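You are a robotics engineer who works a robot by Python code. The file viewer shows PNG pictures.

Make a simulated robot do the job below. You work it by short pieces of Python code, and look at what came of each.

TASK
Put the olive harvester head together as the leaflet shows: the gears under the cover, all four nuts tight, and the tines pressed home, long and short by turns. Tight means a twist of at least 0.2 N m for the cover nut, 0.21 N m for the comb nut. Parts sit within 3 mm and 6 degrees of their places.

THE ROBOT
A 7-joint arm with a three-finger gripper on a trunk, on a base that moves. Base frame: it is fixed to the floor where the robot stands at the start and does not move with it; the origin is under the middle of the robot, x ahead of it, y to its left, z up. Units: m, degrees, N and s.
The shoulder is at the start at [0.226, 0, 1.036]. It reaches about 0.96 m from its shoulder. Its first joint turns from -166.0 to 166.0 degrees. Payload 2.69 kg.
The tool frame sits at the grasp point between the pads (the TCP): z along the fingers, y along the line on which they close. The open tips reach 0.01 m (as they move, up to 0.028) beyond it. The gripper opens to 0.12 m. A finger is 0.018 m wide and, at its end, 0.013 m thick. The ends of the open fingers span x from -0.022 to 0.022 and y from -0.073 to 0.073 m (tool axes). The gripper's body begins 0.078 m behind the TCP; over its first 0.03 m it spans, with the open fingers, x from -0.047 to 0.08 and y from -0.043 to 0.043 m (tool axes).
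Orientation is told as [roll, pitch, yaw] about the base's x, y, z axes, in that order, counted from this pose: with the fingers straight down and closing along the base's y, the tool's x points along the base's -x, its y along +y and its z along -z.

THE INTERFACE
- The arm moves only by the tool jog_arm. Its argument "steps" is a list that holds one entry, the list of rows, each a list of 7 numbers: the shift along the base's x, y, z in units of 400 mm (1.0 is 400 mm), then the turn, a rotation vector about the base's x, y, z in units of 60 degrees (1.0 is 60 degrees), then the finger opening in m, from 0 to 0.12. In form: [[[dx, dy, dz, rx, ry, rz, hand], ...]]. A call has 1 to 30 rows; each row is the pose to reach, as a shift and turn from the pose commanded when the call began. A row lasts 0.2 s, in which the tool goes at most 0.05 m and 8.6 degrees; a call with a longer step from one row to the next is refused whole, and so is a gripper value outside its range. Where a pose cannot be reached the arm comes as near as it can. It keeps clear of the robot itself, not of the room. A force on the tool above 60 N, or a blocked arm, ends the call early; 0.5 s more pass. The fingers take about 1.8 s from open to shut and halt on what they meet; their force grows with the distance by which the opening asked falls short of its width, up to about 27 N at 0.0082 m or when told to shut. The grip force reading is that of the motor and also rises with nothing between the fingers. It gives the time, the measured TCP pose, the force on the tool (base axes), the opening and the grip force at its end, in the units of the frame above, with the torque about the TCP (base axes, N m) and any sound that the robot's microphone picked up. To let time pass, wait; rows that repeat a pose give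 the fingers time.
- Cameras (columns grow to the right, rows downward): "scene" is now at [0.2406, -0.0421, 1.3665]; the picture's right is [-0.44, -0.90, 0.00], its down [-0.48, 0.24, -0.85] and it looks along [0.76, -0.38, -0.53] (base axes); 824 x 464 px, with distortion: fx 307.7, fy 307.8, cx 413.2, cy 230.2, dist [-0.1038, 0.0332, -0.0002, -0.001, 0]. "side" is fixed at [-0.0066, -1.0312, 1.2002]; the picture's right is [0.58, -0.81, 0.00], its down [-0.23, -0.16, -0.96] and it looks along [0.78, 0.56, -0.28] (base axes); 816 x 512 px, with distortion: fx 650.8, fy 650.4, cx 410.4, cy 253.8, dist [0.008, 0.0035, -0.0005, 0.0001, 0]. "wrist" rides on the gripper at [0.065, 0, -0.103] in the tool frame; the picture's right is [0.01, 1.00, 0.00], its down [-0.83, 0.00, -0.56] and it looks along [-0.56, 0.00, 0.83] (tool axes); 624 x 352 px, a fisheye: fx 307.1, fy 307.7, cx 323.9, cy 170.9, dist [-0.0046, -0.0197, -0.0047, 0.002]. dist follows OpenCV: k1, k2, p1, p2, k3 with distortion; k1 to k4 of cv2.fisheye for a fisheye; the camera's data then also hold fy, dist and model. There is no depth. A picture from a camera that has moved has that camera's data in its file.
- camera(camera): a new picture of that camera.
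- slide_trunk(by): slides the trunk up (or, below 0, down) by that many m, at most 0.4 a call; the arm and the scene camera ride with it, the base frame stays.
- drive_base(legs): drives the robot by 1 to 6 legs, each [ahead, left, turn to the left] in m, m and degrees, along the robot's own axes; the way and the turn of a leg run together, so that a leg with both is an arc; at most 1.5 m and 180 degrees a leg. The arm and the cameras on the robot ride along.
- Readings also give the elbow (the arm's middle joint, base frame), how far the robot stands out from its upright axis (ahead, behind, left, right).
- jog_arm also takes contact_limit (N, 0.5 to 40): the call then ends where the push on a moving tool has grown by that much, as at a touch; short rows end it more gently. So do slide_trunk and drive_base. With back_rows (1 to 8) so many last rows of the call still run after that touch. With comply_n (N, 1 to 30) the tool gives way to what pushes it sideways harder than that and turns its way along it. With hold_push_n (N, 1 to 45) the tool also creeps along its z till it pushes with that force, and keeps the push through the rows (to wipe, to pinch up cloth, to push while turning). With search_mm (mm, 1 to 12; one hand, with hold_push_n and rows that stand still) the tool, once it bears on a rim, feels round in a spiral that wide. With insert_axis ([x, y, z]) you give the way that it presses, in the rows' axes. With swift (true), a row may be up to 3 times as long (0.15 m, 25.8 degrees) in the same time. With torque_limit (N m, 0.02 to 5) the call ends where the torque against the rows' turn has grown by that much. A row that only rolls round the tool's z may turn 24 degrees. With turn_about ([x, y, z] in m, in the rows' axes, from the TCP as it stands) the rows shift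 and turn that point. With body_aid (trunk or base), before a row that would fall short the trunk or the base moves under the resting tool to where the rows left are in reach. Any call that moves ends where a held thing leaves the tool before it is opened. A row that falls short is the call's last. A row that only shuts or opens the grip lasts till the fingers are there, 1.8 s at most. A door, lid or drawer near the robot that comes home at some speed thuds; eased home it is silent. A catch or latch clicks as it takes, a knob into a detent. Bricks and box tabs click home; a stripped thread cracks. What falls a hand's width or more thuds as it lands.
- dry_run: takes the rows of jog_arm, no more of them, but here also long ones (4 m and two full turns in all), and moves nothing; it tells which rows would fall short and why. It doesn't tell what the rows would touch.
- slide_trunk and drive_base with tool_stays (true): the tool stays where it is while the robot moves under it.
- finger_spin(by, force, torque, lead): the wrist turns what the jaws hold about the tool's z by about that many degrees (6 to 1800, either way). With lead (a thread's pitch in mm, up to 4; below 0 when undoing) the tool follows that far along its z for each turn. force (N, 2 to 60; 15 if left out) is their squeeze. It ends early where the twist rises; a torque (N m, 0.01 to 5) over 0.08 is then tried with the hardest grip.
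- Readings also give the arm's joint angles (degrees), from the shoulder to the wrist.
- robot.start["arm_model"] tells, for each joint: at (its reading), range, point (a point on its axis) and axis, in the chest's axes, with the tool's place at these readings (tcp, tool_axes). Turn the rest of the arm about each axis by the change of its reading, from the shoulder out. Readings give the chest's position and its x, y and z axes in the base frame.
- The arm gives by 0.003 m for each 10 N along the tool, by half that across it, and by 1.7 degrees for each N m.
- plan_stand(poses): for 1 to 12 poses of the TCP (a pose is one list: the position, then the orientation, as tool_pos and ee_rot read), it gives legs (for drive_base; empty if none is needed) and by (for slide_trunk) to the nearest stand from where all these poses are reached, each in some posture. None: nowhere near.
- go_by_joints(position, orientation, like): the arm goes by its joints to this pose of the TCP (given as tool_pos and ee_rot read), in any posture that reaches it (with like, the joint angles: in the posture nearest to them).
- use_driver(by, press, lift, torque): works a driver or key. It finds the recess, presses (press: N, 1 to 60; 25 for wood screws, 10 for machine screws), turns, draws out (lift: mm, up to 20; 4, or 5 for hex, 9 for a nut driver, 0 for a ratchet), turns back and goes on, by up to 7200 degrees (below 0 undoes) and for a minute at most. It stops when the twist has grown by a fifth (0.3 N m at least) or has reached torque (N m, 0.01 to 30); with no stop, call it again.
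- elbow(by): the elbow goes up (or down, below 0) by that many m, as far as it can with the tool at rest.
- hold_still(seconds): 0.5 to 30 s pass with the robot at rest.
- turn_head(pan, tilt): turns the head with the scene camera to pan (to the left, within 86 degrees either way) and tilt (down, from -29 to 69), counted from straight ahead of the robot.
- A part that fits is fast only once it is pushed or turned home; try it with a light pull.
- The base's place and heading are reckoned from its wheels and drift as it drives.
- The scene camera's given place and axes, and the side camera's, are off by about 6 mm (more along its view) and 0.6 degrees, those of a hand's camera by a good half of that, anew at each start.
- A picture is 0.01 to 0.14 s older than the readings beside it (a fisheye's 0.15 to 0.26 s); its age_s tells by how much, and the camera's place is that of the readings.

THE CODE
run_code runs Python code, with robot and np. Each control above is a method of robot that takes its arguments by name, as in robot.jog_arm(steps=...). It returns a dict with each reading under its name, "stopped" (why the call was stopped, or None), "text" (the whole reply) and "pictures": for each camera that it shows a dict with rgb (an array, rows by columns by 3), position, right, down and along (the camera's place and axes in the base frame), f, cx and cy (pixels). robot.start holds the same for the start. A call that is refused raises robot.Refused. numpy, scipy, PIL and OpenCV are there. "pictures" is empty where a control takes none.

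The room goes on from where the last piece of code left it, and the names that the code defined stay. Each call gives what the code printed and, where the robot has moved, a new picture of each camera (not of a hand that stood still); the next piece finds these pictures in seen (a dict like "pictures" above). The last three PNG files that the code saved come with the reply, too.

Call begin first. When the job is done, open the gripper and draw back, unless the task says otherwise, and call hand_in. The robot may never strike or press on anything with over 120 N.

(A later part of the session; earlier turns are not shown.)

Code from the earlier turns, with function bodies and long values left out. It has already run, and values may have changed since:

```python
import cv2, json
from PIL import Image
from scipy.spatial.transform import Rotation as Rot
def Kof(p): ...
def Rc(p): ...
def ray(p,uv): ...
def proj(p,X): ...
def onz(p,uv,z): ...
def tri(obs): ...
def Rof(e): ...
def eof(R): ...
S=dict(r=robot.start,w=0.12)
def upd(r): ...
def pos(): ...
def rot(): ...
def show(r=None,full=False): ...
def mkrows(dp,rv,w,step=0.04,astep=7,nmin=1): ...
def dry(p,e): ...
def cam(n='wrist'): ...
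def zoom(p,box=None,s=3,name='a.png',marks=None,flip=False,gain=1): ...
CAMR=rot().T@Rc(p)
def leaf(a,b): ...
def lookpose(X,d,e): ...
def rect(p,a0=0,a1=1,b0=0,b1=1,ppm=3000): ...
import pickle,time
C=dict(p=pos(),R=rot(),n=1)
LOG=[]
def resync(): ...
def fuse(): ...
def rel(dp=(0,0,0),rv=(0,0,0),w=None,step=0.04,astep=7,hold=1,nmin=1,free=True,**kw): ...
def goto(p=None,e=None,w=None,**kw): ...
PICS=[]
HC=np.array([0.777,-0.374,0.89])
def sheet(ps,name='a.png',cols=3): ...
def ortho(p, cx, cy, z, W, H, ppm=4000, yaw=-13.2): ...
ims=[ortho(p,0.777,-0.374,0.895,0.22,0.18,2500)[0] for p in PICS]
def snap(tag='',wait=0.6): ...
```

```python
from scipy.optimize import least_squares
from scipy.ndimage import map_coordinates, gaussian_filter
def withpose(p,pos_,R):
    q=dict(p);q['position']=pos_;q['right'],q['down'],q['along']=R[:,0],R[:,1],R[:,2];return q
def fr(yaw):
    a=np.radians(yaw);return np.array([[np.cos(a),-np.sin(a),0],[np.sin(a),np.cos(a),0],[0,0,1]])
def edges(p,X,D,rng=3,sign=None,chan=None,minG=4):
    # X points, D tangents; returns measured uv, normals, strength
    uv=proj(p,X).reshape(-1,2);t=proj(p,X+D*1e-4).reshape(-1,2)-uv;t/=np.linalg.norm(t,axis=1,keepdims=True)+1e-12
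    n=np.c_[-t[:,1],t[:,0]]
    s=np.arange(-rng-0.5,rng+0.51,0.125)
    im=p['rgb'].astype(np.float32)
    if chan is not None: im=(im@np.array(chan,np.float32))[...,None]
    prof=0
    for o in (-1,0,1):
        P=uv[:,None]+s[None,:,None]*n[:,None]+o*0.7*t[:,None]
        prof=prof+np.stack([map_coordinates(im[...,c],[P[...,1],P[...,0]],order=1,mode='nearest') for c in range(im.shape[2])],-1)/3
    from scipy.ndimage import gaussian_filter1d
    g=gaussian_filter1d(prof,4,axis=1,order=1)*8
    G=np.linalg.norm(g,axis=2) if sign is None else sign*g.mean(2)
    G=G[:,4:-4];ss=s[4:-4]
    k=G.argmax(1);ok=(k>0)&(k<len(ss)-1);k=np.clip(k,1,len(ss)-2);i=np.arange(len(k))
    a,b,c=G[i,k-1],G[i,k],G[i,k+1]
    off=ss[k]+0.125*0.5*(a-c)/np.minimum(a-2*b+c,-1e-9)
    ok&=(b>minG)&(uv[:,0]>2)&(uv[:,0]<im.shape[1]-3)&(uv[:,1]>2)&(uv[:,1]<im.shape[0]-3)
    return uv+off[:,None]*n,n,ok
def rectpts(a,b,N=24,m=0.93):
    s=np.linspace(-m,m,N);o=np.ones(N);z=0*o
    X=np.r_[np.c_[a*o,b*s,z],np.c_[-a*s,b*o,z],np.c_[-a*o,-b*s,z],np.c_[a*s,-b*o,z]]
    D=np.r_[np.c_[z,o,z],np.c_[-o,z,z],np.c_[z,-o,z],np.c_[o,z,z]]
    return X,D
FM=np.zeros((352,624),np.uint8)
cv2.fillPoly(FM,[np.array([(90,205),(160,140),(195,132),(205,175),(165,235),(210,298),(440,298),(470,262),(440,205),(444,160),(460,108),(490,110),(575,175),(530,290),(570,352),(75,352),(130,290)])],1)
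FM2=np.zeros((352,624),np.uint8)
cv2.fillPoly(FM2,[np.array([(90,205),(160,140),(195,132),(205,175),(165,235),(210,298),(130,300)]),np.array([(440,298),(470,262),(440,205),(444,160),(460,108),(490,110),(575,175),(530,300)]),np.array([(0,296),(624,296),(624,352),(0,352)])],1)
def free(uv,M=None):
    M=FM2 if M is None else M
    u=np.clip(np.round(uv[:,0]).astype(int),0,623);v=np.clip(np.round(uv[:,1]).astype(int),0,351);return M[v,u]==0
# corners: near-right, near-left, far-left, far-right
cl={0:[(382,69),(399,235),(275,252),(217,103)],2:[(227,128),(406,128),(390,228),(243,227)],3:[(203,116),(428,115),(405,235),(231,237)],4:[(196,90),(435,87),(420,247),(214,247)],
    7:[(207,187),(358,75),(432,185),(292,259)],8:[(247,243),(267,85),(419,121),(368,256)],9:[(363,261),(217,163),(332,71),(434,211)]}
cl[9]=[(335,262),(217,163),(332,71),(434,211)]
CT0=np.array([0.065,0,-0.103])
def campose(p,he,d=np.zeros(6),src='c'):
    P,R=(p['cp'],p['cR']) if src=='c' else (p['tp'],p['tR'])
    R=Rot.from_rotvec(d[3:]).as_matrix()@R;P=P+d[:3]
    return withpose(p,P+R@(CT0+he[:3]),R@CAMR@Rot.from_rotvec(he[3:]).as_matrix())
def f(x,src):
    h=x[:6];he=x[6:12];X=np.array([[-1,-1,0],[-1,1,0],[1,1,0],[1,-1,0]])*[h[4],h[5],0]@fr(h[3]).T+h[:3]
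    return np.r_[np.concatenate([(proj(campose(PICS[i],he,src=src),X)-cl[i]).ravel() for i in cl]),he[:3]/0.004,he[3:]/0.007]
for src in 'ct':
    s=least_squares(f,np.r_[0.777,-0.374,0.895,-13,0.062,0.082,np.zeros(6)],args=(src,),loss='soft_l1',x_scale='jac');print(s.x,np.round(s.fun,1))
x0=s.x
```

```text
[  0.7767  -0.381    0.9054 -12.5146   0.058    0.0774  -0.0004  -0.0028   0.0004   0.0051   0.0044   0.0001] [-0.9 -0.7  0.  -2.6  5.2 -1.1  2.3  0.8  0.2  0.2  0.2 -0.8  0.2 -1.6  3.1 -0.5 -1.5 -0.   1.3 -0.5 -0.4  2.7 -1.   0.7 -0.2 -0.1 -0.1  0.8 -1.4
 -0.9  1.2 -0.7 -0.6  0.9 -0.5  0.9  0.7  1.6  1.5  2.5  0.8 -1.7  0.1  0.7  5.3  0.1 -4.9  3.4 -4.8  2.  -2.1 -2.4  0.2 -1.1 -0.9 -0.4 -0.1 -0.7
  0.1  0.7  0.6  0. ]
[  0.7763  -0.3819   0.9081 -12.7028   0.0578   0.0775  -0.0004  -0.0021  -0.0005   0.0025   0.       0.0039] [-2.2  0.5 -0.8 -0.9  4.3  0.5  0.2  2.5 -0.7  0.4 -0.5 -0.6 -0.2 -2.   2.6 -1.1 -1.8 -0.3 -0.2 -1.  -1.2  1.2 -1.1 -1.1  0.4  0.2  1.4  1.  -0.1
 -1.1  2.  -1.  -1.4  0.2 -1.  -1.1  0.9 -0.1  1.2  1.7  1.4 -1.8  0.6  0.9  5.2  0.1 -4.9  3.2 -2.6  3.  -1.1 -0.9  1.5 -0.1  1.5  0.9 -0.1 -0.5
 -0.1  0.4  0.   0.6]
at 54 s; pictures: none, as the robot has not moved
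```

```python
def blob(p,uv,r=5):
    # centre of a dark hole on orange
    im=p['rgb'][...,0].astype(np.float32);u,v=uv
    for it in range(3):
        U,V=np.meshgrid(np.arange(int(u)-r-2,int(u)+r+4),np.arange(int(v)-r-2,int(v)+r+4))
        if U.min()<0 or V.min()<0 or U.max()>=im.shape[1] or V.max()>=im.shape[0]: return None
        d=np.hypot(U-u,V-v);a=im[V,U];bg=np.median(a[(d>r-0.5)&(d<r+1.2)]);lo=a[d<=r].min()
        if bg-lo<40: return None
        w=np.clip((bg-a)/(bg-lo)-0.15,0,0.45)*(d<=r)
        u,v=(w*U).sum()/w.sum(),(w*V).sum()/w.sum()
    return np.array([u,v])
he=x0[6:12].copy()
q=campose(PICS[3],he)
H1=onz(q,[(326,23),(353,26),(380,28),(407,30),(432,33)],0.80)
q=campose(PICS[8],he)
H2=onz(q,[(459,63),(454,83),(447,105),(439,128)],0.80)
print(H1,H2)
HP=np.r_[H1,H2]
N=10
def unpack(x): return x[:7],x[7:13],x[13:13+6*N].reshape(N,6),x[13+6*N:].reshape(-1,3)
x=np.r_[x0[:6],0.004,he,np.zeros(6*N),HP.ravel()]
def rim(h):
    Xo,Do=rectpts(h[4],h[5]);Xi,Di=rectpts(h[4]-h[6],h[5]-h[6]);F=fr(h[3])
    return np.r_[Xo,Xi]@F.T+h[:3],np.r_[Do,Di]@F.T
def BA(x,src,rng,sp=0.001,sr=0.0025,holes=True):
    h,he,d,hp=unpack(x);X,D=rim(h);obs=[]
    for i in range(N):
        q=campose(PICS[i],he,d[i],src);m,n,ok=edges(q,X,D,rng);ok&=free(m)
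        hb=[]
        if holes:
          for j,P in enumerate(hp):
            uv=proj(q,P);dd=P-q['position']
            # hidden by the housing?
            k=(h[2]-q['position'][2])/dd[2];loc=(q['position']+k*dd-h[:3])@fr(h[3])
            if abs(loc[0])<h[4]+0.012 and abs(loc[1])<h[5]+0.012: continue
            if not(5<uv[0]<618 and 5<uv[1]<296) or not free(uv[None])[0]: continue
            b=blob(q,uv)
            if b is not None and np.linalg.norm(b-uv)<5: hb.append((j,b))
        obs.append((m,n,ok,hb))
    def f(x):
        h,he,d,hp=unpack(x);X,D=rim(h);r=[]
        for i,(m,n,ok,hb) in enumerate(obs):
            q=campose(PICS[i],he,d[i],src);r.append((((proj(q,X)-m)*n).sum(1))[ok]/0.6)
            if hb: r.append((proj(q,hp[[j for j,b in hb]]).reshape(-1,2)-[b for j,b in hb]).ravel()/0.2)
        return np.r_[np.concatenate(r),he[:3]/0.004,he[3:]/0.007,(d[:,:3]/sp).ravel(),(d[:,3:]/sr).ravel(),(hp[:,2]-hp[:,2].mean())/0.0002]
    s=least_squares(f,x,loss='soft_l1',x_scale='jac',max_nfev=15)
    print('cost',s.cost,len(s.fun),np.median(abs(s.fun)),[len(o[3]) for o in obs]);return s.x
t0=time.time()
for rng in (3,2,1.5,1.5): x=BA(x,'c',rng)
h,he,d,hp=unpack(x);print(h,he*1000);print(np.c_[d[:,:3]*1000,np.degrees(d[:,3:])]);print(hp,time.time()-t0)
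ims=[zoom(campose(PICS[i],he,d[i]),(180,20,480,280),2,'c.png',marks=np.r_[proj(campose(PICS[i],he,d[i]),rim(h)[0]),proj(campose(PICS[i],he,d[i]),hp)]) for i in (0,3,4,7,8,9)]
Image.fromarray(np.vstack([np.hstack(ims[:3]),np.hstack(ims[3:])])).save('c.png')
```

```text
[[ 0.677  -0.3499  0.8   ]
 [ 0.685  -0.3262  0.8   ]
 [ 0.6915 -0.3016  0.8   ]
 [ 0.6974 -0.2761  0.8   ]
 [ 0.7036 -0.2513  0.8   ]] [[ 0.9209 -0.2951  0.8   ]
 [ 0.9185 -0.3184  0.8   ]
 [ 0.9144 -0.345   0.8   ]
 [ 0.9095 -0.3741  0.8   ]]
cost 1653.35964760448 2075 0.7013701643148017 [8, 5, 5, 5, 5, 2, 6, 4, 7, 4]
cost 393.03344145958584 2083 0.35312969834683516 [9, 4, 5, 5, 5, 5, 6, 4, 9, 4]
cost 282.26033774119475 2083 0.3449391847767535 [7, 4, 5, 5, 5, 5, 6, 4, 9, 4]
cost 296.67591224507953 2089 0.3554222708011335 [6, 4, 5, 5, 5, 5, 6, 4, 9, 4]
[  0.7764  -0.3814   0.9084 -12.482    0.0585   0.0782   0.0041] [ 1.2589 -0.6827 -1.7907 -1.1083 -1.9482 -3.4534]
[[-0.6716 -0.3437 -0.8354  0.0488  0.0587  0.0443]
 [ 0.3427 -0.5204 -0.0038 -0.0815  0.0683  0.0443]
 [-0.3985  0.6547 -0.3484 -0.1399 -0.0402 -0.0139]
 [-2.4232  0.0592  3.0344 -0.053  -0.3778  0.0562]
 [-0.2257 -0.3781  1.004  -0.104   0.1038 -0.0828]
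 [ 2.1633  0.644  -1.1877 -0.026  -0.1024  0.1043]
 [ 0.6334  0.165   0.9634  0.0321  0.1238 -0.0134]
 [ 0.4694 -0.7269 -0.1998  0.0836  0.0158 -0.106 ]
 [ 0.2727 -0.2089  0.4246 -0.0485 -0.0346  0.083 ]
 [-0.4143  0.7937 -1.3717 -0.0547 -0.0725 -0.1309]]
[[ 0.6743 -0.3504  0.8047]
 [ 0.6807 -0.3257  0.8046]
 [ 0.687  -0.301   0.8046]
 [ 0.6934 -0.2763  0.8046]
 [ 0.6998 -0.2516  0.8046]
 [ 0.9207 -0.2954  0.8046]
 [ 0.9161 -0.3205  0.8046]
 [ 0.9117 -0.3458  0.8046]
 [ 0.9072 -0.3709  0.8046]] 11.710104703903198
at 54 s; pictures: c.png
```

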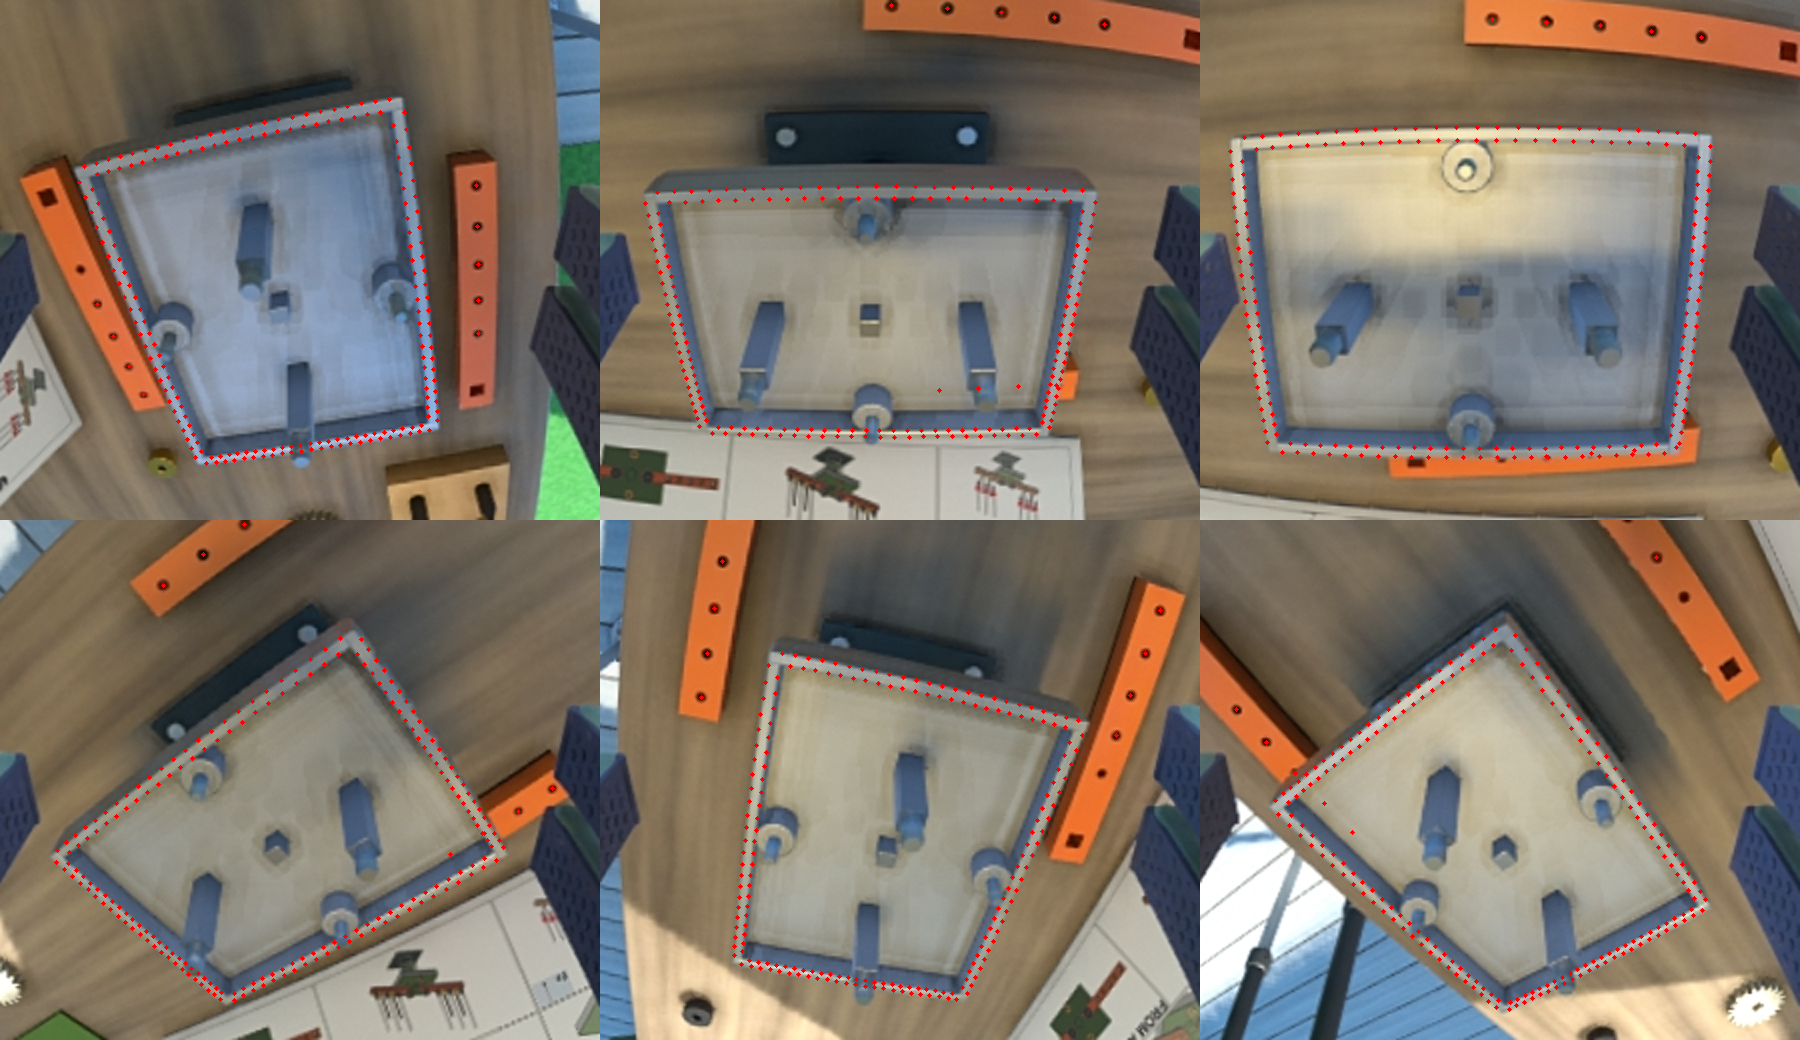

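```python
for p in PICS:
    Rg=Rc(p)@CAMR.T; p['gR']=Rot.from_matrix(Rg).as_matrix(); p['gp']=p['position']-p['gR']@CT0
def campose(p,he,d=np.zeros(6),src='m'):
    if src=='c': P,R=p['cp'],p['cR']
    elif src=='t': P,R=p['tp'],p['tR']
    elif src=='g': P,R=p['gp'],p['gR']
    else:
        P=(p['tp']+p['gp'])/2; R=Rot.from_matrix([p['tR'],p['gR']]).mean().as_matrix()
    R=Rot.from_rotvec(d[3:]).as_matrix()@R;P=P+d[:3]
    q=withpose(p,P+R@(CT0+he[:3]),R@CAMR@Rot.from_rotvec(he[3:]).as_matrix());q['P']=P;q['R']=R
    return q
xc=x.copy();RES={}
for src in 'ctgm':
    x=xc.copy();h,he,d,hp=unpack(x)
    for i in range(N):
        a=campose(PICS[i],he,d[i],'c');b=campose(PICS[i],he,np.zeros(6),src)
        d[i,:3]=a['P']-b['P'];d[i,3:]=Rot.from_matrix(a['R']@b['R'].T).as_rotvec()
    for rng in (1.5,1.5): x=BA(x,src,rng,0.0007,0.0015)
    h,he,d,hp=unpack(x);RES[src]=x
    print(src,h,he*1000,'rms',np.sqrt((d**2).mean(0))*[1000,1000,1000,57,57,57],hp[0],np.linalg.norm(hp[0]-hp[4])/4)
print(np.c_[d[:,:3]*1000,np.degrees(d[:,3:])])
```

```text
cost 311.9864766126667 2089 0.3589894169500755 [6, 4, 5, 5, 5, 5, 6, 4, 9, 4]
cost 311.23920293151593 2089 0.3593505370349699 [6, 4, 5, 5, 5, 5, 6, 4, 9, 4]
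c [  0.7764  -0.3813   0.9087 -12.4059   0.0587   0.0785   0.0041] [ 1.6806 -0.8945 -2.5191 -1.1268 -0.9674 -4.6416] rms [1.0959 0.4916 1.2269 0.052  0.1238 0.0713] [ 0.674  -0.3504  0.8046] 0.025585944526381073
cost 299.8398276947876 2089 0.3548928548735741 [6, 4, 5, 5, 5, 5, 6, 4, 9, 4]
cost 300.0394722721255 2090 0.3573179202666106 [6, 4, 5, 5, 5, 5, 6, 4, 9, 4]
t [  0.776   -0.382    0.9074 -12.5984   0.059    0.079    0.0041] [ 2.6223 -0.8015 -2.1435 -0.6721 -3.1222 -0.9364] rms [0.8044 0.412  0.4205 0.0303 0.089  0.0557] [ 0.6729 -0.3506  0.8028] 0.025740314958397226
cost 302.17822309191433 2089 0.3544090228336155 [6, 4, 5, 5, 5, 5, 6, 4, 9, 4]
cost 302.4472423443366 2092 0.3549366731121725 [7, 4, 5, 5, 5, 5, 6, 4, 9, 4]
g [  0.7764  -0.3814   0.9061 -12.4302   0.0591   0.0791   0.0041] [ 2.6565 -0.5862 -0.5302 -0.3724 -1.7346 -3.1494] rms [0.567  0.6241 0.8494 0.0413 0.0634 0.0711] [ 0.6732 -0.3502  0.8014] 0.02576478786299333
cost 295.3860934002288 2089 0.3514554810648779 [6, 4, 5, 5, 5, 5, 6, 4, 9, 4]
cost 295.6044347282169 2092 0.35237025164431524 [7, 4, 5, 5, 5, 5, 6, 4, 9, 4]
m [  0.7762  -0.3817   0.9069 -12.5022   0.059    0.0789   0.0041] [ 2.4402 -0.7185 -1.2126 -0.4774 -2.3762 -2.0887] rms [0.5443 0.428  0.5345 0.0274 0.0692 0.0339] [ 0.6732 -0.3504  0.8024] 0.025720842469683432
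[[ 0.4496  0.2871 -0.352  -0.0233 -0.003   0.0306]
 [ 0.1586 -0.4229 -0.1746 -0.0336  0.0043 -0.008 ]
 [ 0.2181 -0.0617 -0.5772  0.0041  0.0262 -0.0141]
 [-1.4194 -0.4402  1.1836  0.0006 -0.1528  0.0419]
 [ 0.6544 -0.2077 -0.4106 -0.0281  0.0806 -0.0194]
 [-0.4729  0.5119  0.3781 -0.0038 -0.0694 -0.0275]
 [-0.0444  0.5505  0.451   0.0079  0.0017 -0.0254]
 [-0.1153  0.6366 -0.296  -0.0078  0.0417  0.0365]
 [-0.0701 -0.1424 -0.2078 -0.0692 -0.0034 -0.058 ]
 [ 0.0282 -0.5826  0.5678 -0.0134 -0.1064  0.0468]]
at 54 s; pictures: none, as the robot has not moved
```

```python
_snap=snap
def snap(tag='',wait=0.6):
    p=_snap(tag,wait); p['gR']=Rot.from_matrix(Rc(p)@CAMR.T).as_matrix(); p['gp']=p['position']-p['gR']@CT0; return p
def fuse():
    d=pos()-C['p']; rv=Rot.from_matrix(rot()@C['R'].T).as_rotvec()
    if np.linalg.norm(d)>0.005 or np.linalg.norm(rv)>0.03:
        print('!! off by',d,np.degrees(rv)); resync()
show(goto([0.776,-0.382,1.05],-150))
for k in range(8):
    if k: r=rel(rv=(0,0,35),astep=20)
    p=snap('roll');print(p['id'],p['q'],p['tp'],p['gp'])
show(goto(None,-13,astep=20))
sheet(PICS[10:])
```

```text
t 58.7 pos [0.7767, -0.382, 1.051] rot [-0.1, -0.2, -150.0] F [0.3, 0.9, 0.1] M [0.0, -0.02, -0.04] w 0.1197 g 0.1 stop None q [-82.0, 107.9, 59.2, 117.6, -121.5, -106.9, 91.5]
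   > joints allow a turn about the tool's z of: [80.0, -20.0]
10 [-82.0, 107.9, 59.2, 117.7, -121.5, -106.9, 91.4] [ 0.7766 -0.3821  1.0509] [ 0.7755 -0.3814  1.0506]
11 [-84.6, 112.1, 61.3, 117.6, -123.7, -102.8, 59.2] [ 0.7765 -0.3812  1.0495] [ 0.7764 -0.3815  1.0508]
12 [-85.0, 112.6, 61.6, 117.7, -123.9, -102.1, 24.5] [ 0.7771 -0.3807  1.0501] [ 0.7774 -0.3814  1.0507]
13 [-84.7, 112.3, 61.1, 117.5, -123.8, -102.8, -10.5] [ 0.7762 -0.3807  1.0515] [ 0.7775 -0.3814  1.0519]
14 [-84.9, 112.5, 61.3, 117.7, -123.8, -102.4, -45.6] [ 0.777  -0.3818  1.0495] [ 0.7786 -0.3825  1.0516]
15 [-85.1, 113.1, 61.4, 117.6, -124.3, -102.1, -80.1] [ 0.7757 -0.383   1.0497] [ 0.778  -0.3829  1.0512]
16 [-84.9, 112.5, 61.3, 117.7, -123.9, -102.5, -115.5] [ 0.7759 -0.3816  1.05  ] [ 0.7771 -0.3806  1.05  ]
17 [-85.2, 112.9, 61.5, 117.7, -124.1, -102.0, -150.3] [ 0.7764 -0.3818  1.05  ] [ 0.7777 -0.3803  1.0507]
t 71.6 pos [0.7763, -0.3816, 1.0512] rot [-0.1, 0.1, -13.1] F [-0.1, -0.3, 0.4] M [0.05, 0.06, -0.01] w 0.1197 g 0.1 stop None q [-81.8, 107.3, 58.8, 117.8, -121.2, -107.3, -45.8]
   > joints allow a turn about the tool's z of: [220.0, -20.0]
at 72 s; pictures: scene, wrist, side, a.png
```

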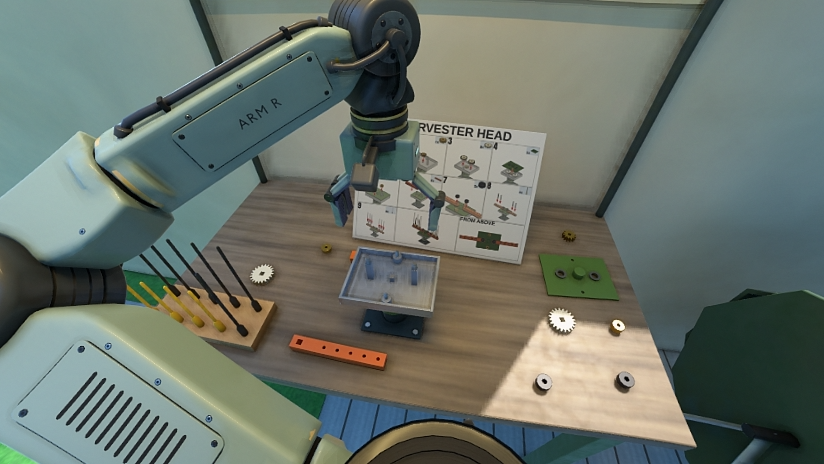

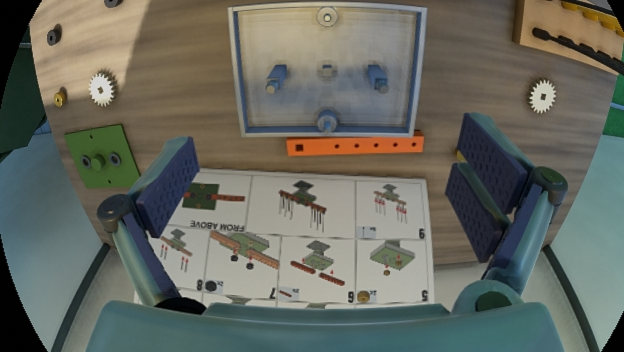

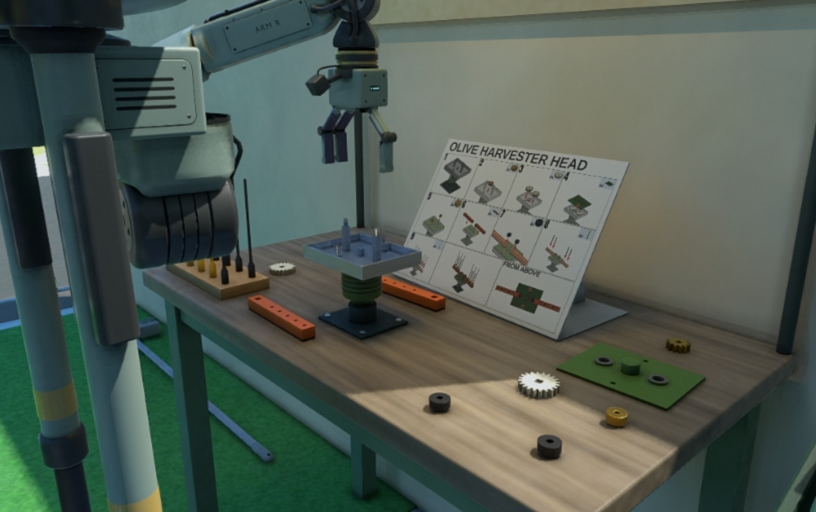

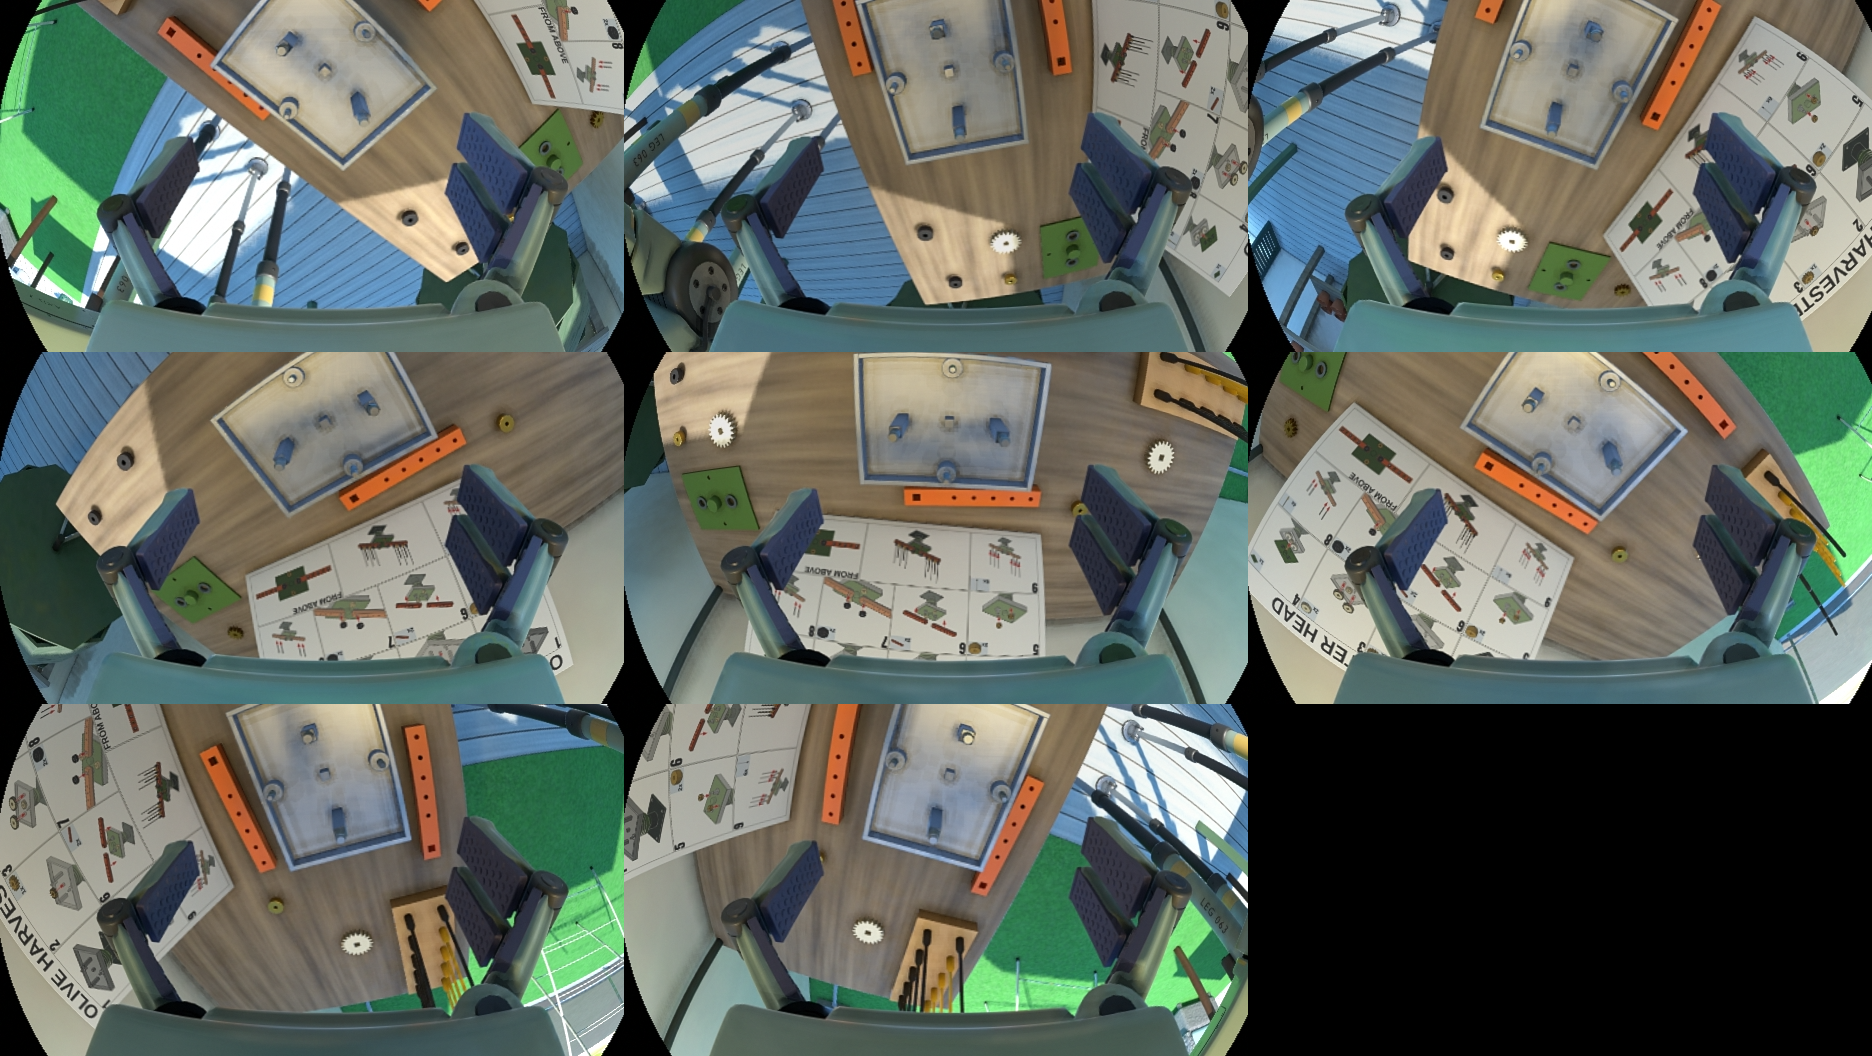

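```python
h,he,d,hp=unpack(RES['m']);N=18
x=np.r_[h,he,d.ravel(),np.zeros(48),hp.ravel()]
x[13+18:13+24]=0
for rng in (2.5,1.5,1.2,1.2): x=BA(x,'m',rng,0.0005,0.001)
h,he,d,hp=unpack(x);print(h,he*1000);print(np.c_[d[:,:3]*1000,np.degrees(d[:,3:])]);print(hp)
HE=he.copy();HH=h.copy();HO=h[:3].copy();HY=h[3];HF=fr(HY)
QS=[campose(PICS[i],he,d[i]) for i in range(N)]
def hw(l): return HO+np.array(l)@HF.T
def hl(X): return (np.array(X)-HO)@HF
ims=[zoom(QS[i],b,6,'c.png') for i,b in ((3,(235,115,395,255)),(4,(230,90,390,230)),(0,(245,115,405,255)),(8,(245,125,405,265)))]
Image.fromarray(np.vstack([np.hstack(ims[:2]),np.hstack(ims[2:])])).save('c.png')
```

```text
cost 935.3616792338471 3396 0.3452502729746656 [7, 4, 5, 5, 5, 5, 6, 4, 9, 4, 1, 1, 5, 3, 0, 6, 9, 4]
cost 403.8147119784787 3411 0.3087191871421537 [7, 4, 5, 5, 5, 5, 6, 4, 9, 4, 1, 1, 5, 3, 0, 6, 9, 4]
cost 358.7448014773045 3404 0.3025497151448452 [7, 4, 5, 5, 5, 5, 6, 4, 9, 4, 1, 1, 5, 3, 0, 6, 9, 4]
cost 353.41808031597895 3402 0.3020444811447544 [7, 4, 5, 5, 5, 5, 6, 4, 9, 4, 1, 1, 5, 3, 0, 6, 9, 4]
[  0.7764  -0.3814   0.9081 -12.5801   0.0595   0.0796   0.0042] [ 3.5807 -0.2879 -4.0751  0.4219 -2.7352 -1.2134]
[[ 0.8809  0.5153 -0.2486  0.0005 -0.0136  0.0161]
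 [ 0.4294 -0.4332 -0.2281 -0.0201 -0.0069 -0.0181]
 [ 0.1739 -0.051  -0.1913  0.0088  0.008  -0.0162]
 [-1.029  -0.4522  1.0673 -0.0046 -0.0823  0.0002]
 [ 0.6275 -0.2836 -0.6473 -0.0074  0.0319 -0.0198]
 [-0.3766  0.6745  0.3206  0.0009 -0.0791 -0.0386]
 [-0.0416  0.3593  0.5625  0.0199 -0.0111 -0.0319]
 [-0.1904  0.6622 -0.1451 -0.0062  0.0245  0.0157]
 [-0.2046  0.0621 -0.0267 -0.0639  0.0087 -0.0738]
 [ 0.0283 -0.1331  0.6107  0.0011 -0.0463  0.0195]
 [ 0.2447 -0.0908 -0.3482 -0.0212 -0.011   0.0069]
 [ 0.2992  0.2183  0.0175  0.0078 -0.0124 -0.0144]
 [-0.3075 -0.7402 -0.1933 -0.0231  0.0276 -0.0172]
 [ 0.3126 -0.545  -0.6617 -0.0203  0.0087  0.0659]
 [-0.2119  0.1824 -0.1551  0.0076  0.0354  0.0584]
 [-0.3061  0.4132  0.3929 -0.0009  0.0551  0.0634]
 [ 0.1756 -0.1114  0.743  -0.0125 -0.0187  0.0112]
 [-0.564  -0.1383 -0.0411 -0.017   0.0058 -0.0152]]
[[ 0.6724 -0.3498  0.8025]
 [ 0.679  -0.3246  0.8025]
 [ 0.6855 -0.2995  0.8025]
 [ 0.692  -0.2744  0.8025]
 [ 0.6986 -0.2493  0.8025]
 [ 0.9231 -0.2942  0.8025]
 [ 0.9184 -0.3197  0.8025]
 [ 0.9138 -0.3454  0.8025]
 [ 0.9092 -0.3709  0.8025]]
at 72 s; pictures: c.png
```

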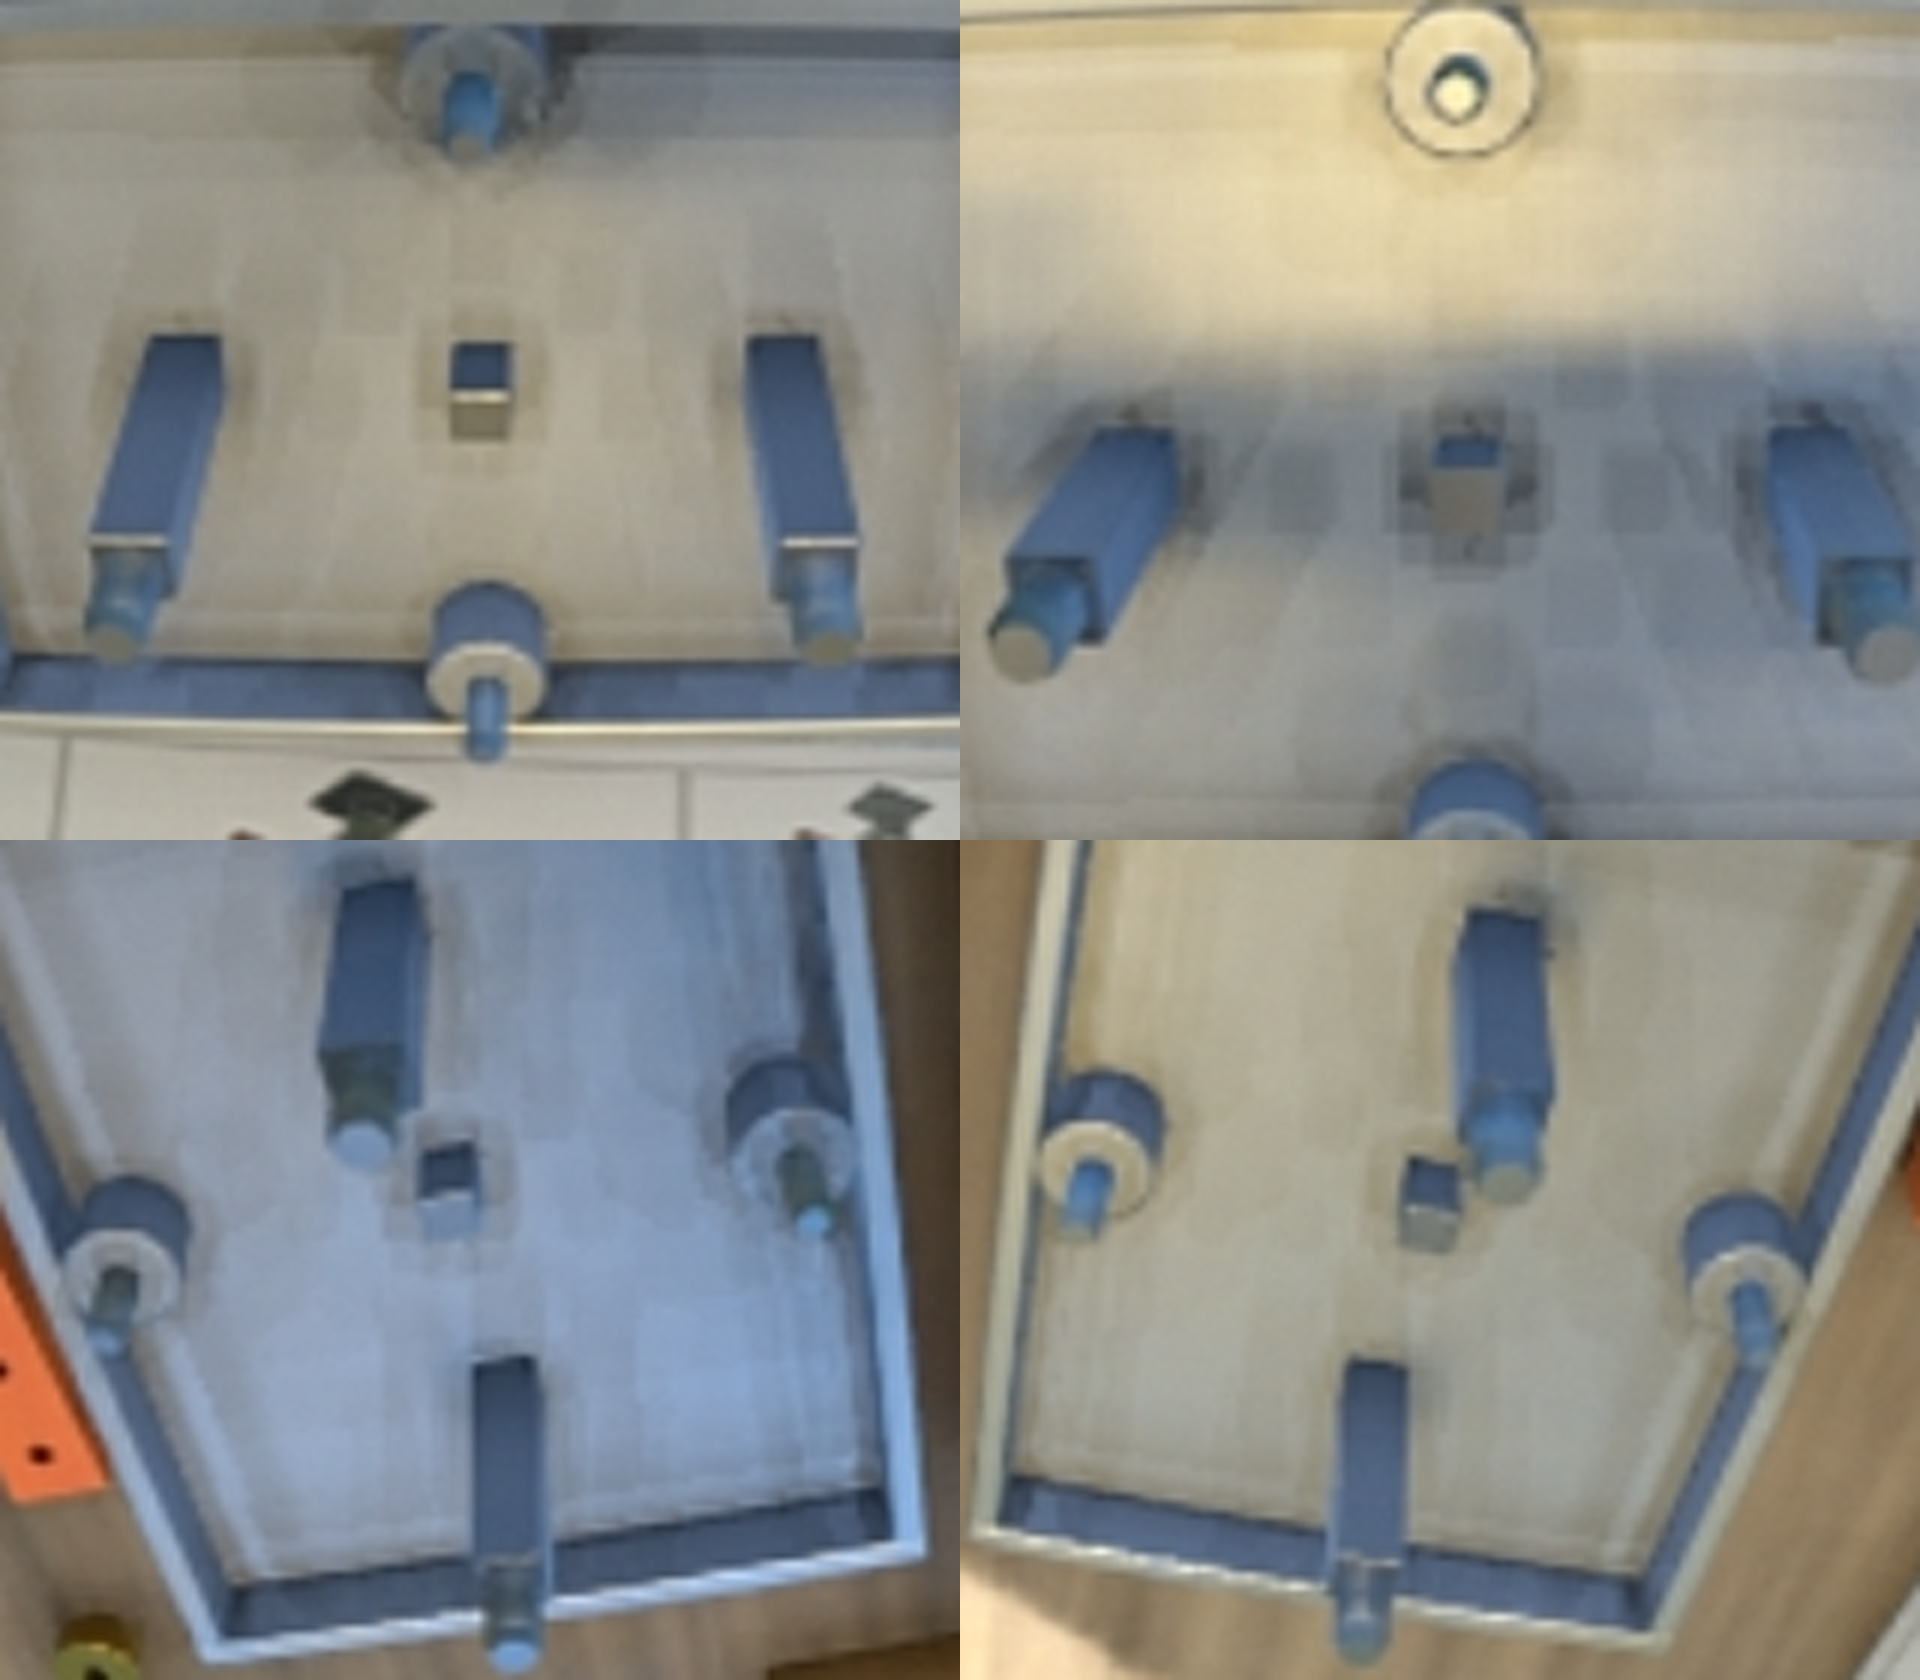

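```python
def zp(u,v,x0,y0,s,ox=0,oy=0): return (x0+(u-ox+.5)/s-.5,y0+(v-oy+.5)/s-.5)
Z={3:(235,115,6,0,0),4:(230,90,6,960,0),0:(245,115,6,0,840),8:(245,125,6,960,840)}
F={'post':{3:(481,416),4:(1467,500),0:(451,1215),8:(1429,1231)},'postbase':{3:(482,343),4:(1467,436)},
'Rtop':{3:(115,643),4:(1024,653),0:(360,1145),8:(1360,1643)},'Ltop':{3:(829,646),4:(1886,653),0:(512,1652),8:(1505,1182)},
'Rsq':{3:(129,541),4:(1048,558)},'Lsq':{3:(820,542),4:(1871,557)},'Rbase':{3:(185,337),4:(1135,429)},'Lbase':{3:(783,338),4:(1808,428)},
'near':{3:(466,145),4:(1456,93),0:(815,1221),8:(1080,1225)},'far':{3:(486,747),0:(105,1341),8:(1757,1353)},'nearboss':{4:(1462,80),8:(1096,1165),0:(795,1152)},'farboss':{3:(486,686),0:(122,1275),8:(1747,1290)}}
for k,v in F.items():
    X,res=tri([(QS[i],zp(*uv,*Z[i])) for i,uv in v.items()]);print(k,hl(X)*1000,X[2].round(4),np.abs(res).max())
def Q(p): return campose(p,HE)
def look(tag=''): return Q(snap(tag))
CAMT=CT0+HE[:3]; CAMRc=CAMR@Rot.from_rotvec(HE[3:]).as_matrix()
dry([0.94,-0.825,0.88],[0,0,-13])
show(goto([0.8,-0.7,1.03],-13))
show(goto([0.93,-0.825,0.88],-13))
qa=look('pinion')
```

```text
post [-0.0085 -0.1242 -0.8349] 0.9072 0.3
postbase [ -4.1463  -0.1869 -11.7021] 0.8964 0.2
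Rtop [  0.151  -39.8869  41.7884] 0.9499 0.4
Ltop [ 0.0018 39.7758 42.0578] 0.9501 0.4
Rsq [ -4.6185 -39.9501  29.8512] 0.9379 0.3
Lsq [-4.5131 40.0359 29.4319] 0.9375 0.2
Rbase [ -5.2755 -39.7635 -11.4068] 0.8967 0.1
Lbase [ -5.211   39.7493 -11.3425] 0.8967 0.1
near [-47.1187   0.1231  13.545 ] 0.9216 0.4
far [46.6759  0.0498 13.6806] 0.9217 0.5
nearboss [-46.9328  -0.2117  -1.3058] 0.9068 0.2
farboss [47.0329 -0.1924  0.0515] 0.9081 0.5
every row is in reach
t 73.7 pos [0.7977, -0.6979, 1.0284] rot [0.1, 0.1, -13.0] F [0.3, -0.4, -0.7] M [-0.05, -0.06, 0.01] w 0.1197 g 0.0 stop None q [-30.1, 113.3, 75.3, 98.6, -115.7, -100.0, -74.0]
   > joints allow a turn about the tool's z of: [250.0, -100.0]
t 75.5 pos [0.9306, -0.826, 0.8807] rot [0.0, 0.1, -13.0] F [0.4, -0.4, 1.3] M [-0.01, -0.02, 0.02] w 0.1197 g 0.1 stop None q [-4.1, 99.6, 92.7, 60.0, -99.7, -92.5, -56.0]
   > joints allow a turn about the tool's z of: [220.0, -120.0]
at 76 s; pictures: scene, wrist, side
```

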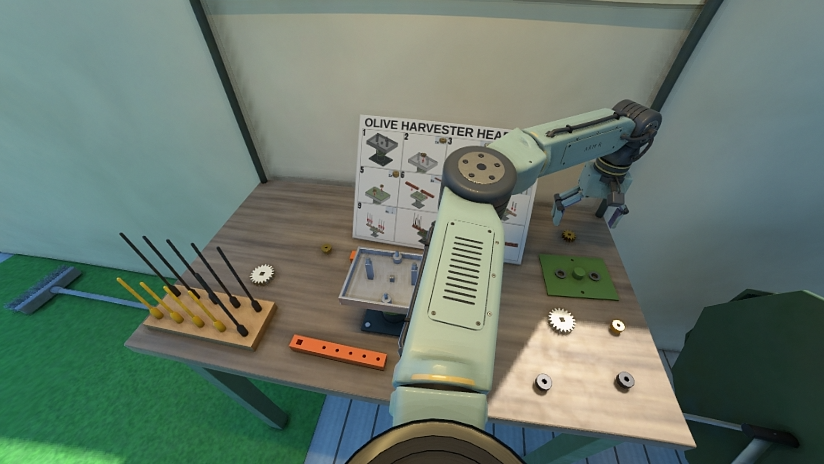

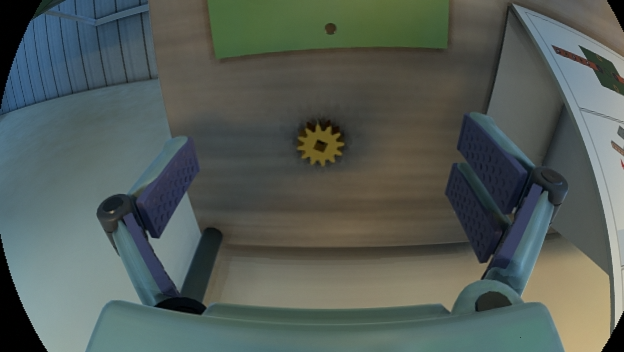

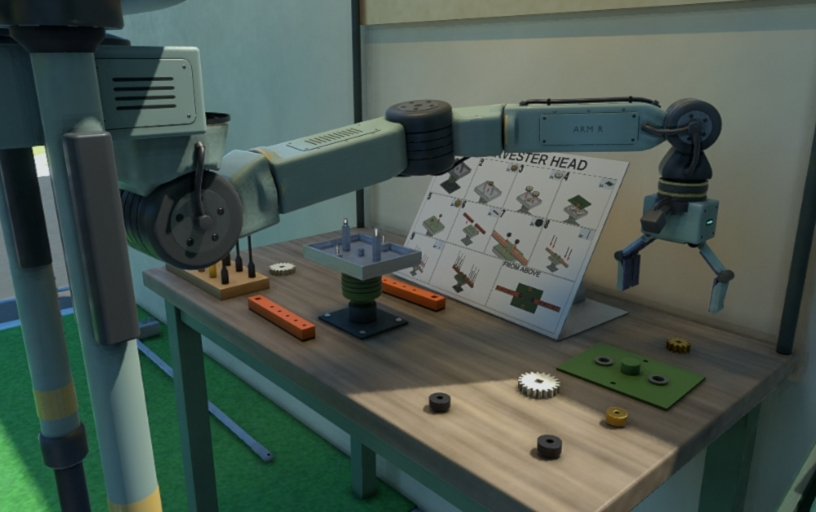

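```python
show(goto([0.965,-0.835,0.86],[0,0,-13],w=0.07)); qb=look('pinion')
show(goto([0.93,-0.87,0.85],[0,0,20])); qc=look('pinion'); print(S['r']['elbow'])
ims=[]
for z in (0.789,0.793):
    ims.append(np.hstack([ortho(q,0.966,-0.834,z,0.06,0.06,10000,0)[0] for q in (qa,qb,qc)]))
Image.fromarray(np.vstack(ims)).save('a.png')
```

```text
t 77.1 pos [0.9635, -0.8352, 0.8597] rot [0.0, 0.0, -13.0] F [-0.6, 0.0, -1.2] M [-0.02, 0.02, 0.01] w 0.0704 g 0.0 stop None q [1.6, 97.9, 95.3, 46.8, -99.3, -91.6, -48.3]
   > joints allow a turn about the tool's z of: [220.0, -120.0]
t 79.3 pos [0.9289, -0.8709, 0.8499] rot [-0.3, -0.1, 20.1] F [-0.4, -0.3, 0.1] M [0.01, -0.01, 0.03] w 0.0704 g 0.1 stop None q [4.4, 97.4, 96.2, 49.5, -99.6, -89.8, -86.8]
   > joints allow a turn about the tool's z of: [250.0, -90.0]
[0.7567, -0.5527, 1.0773]
at 80 s; pictures: scene, wrist, side, a.png
```

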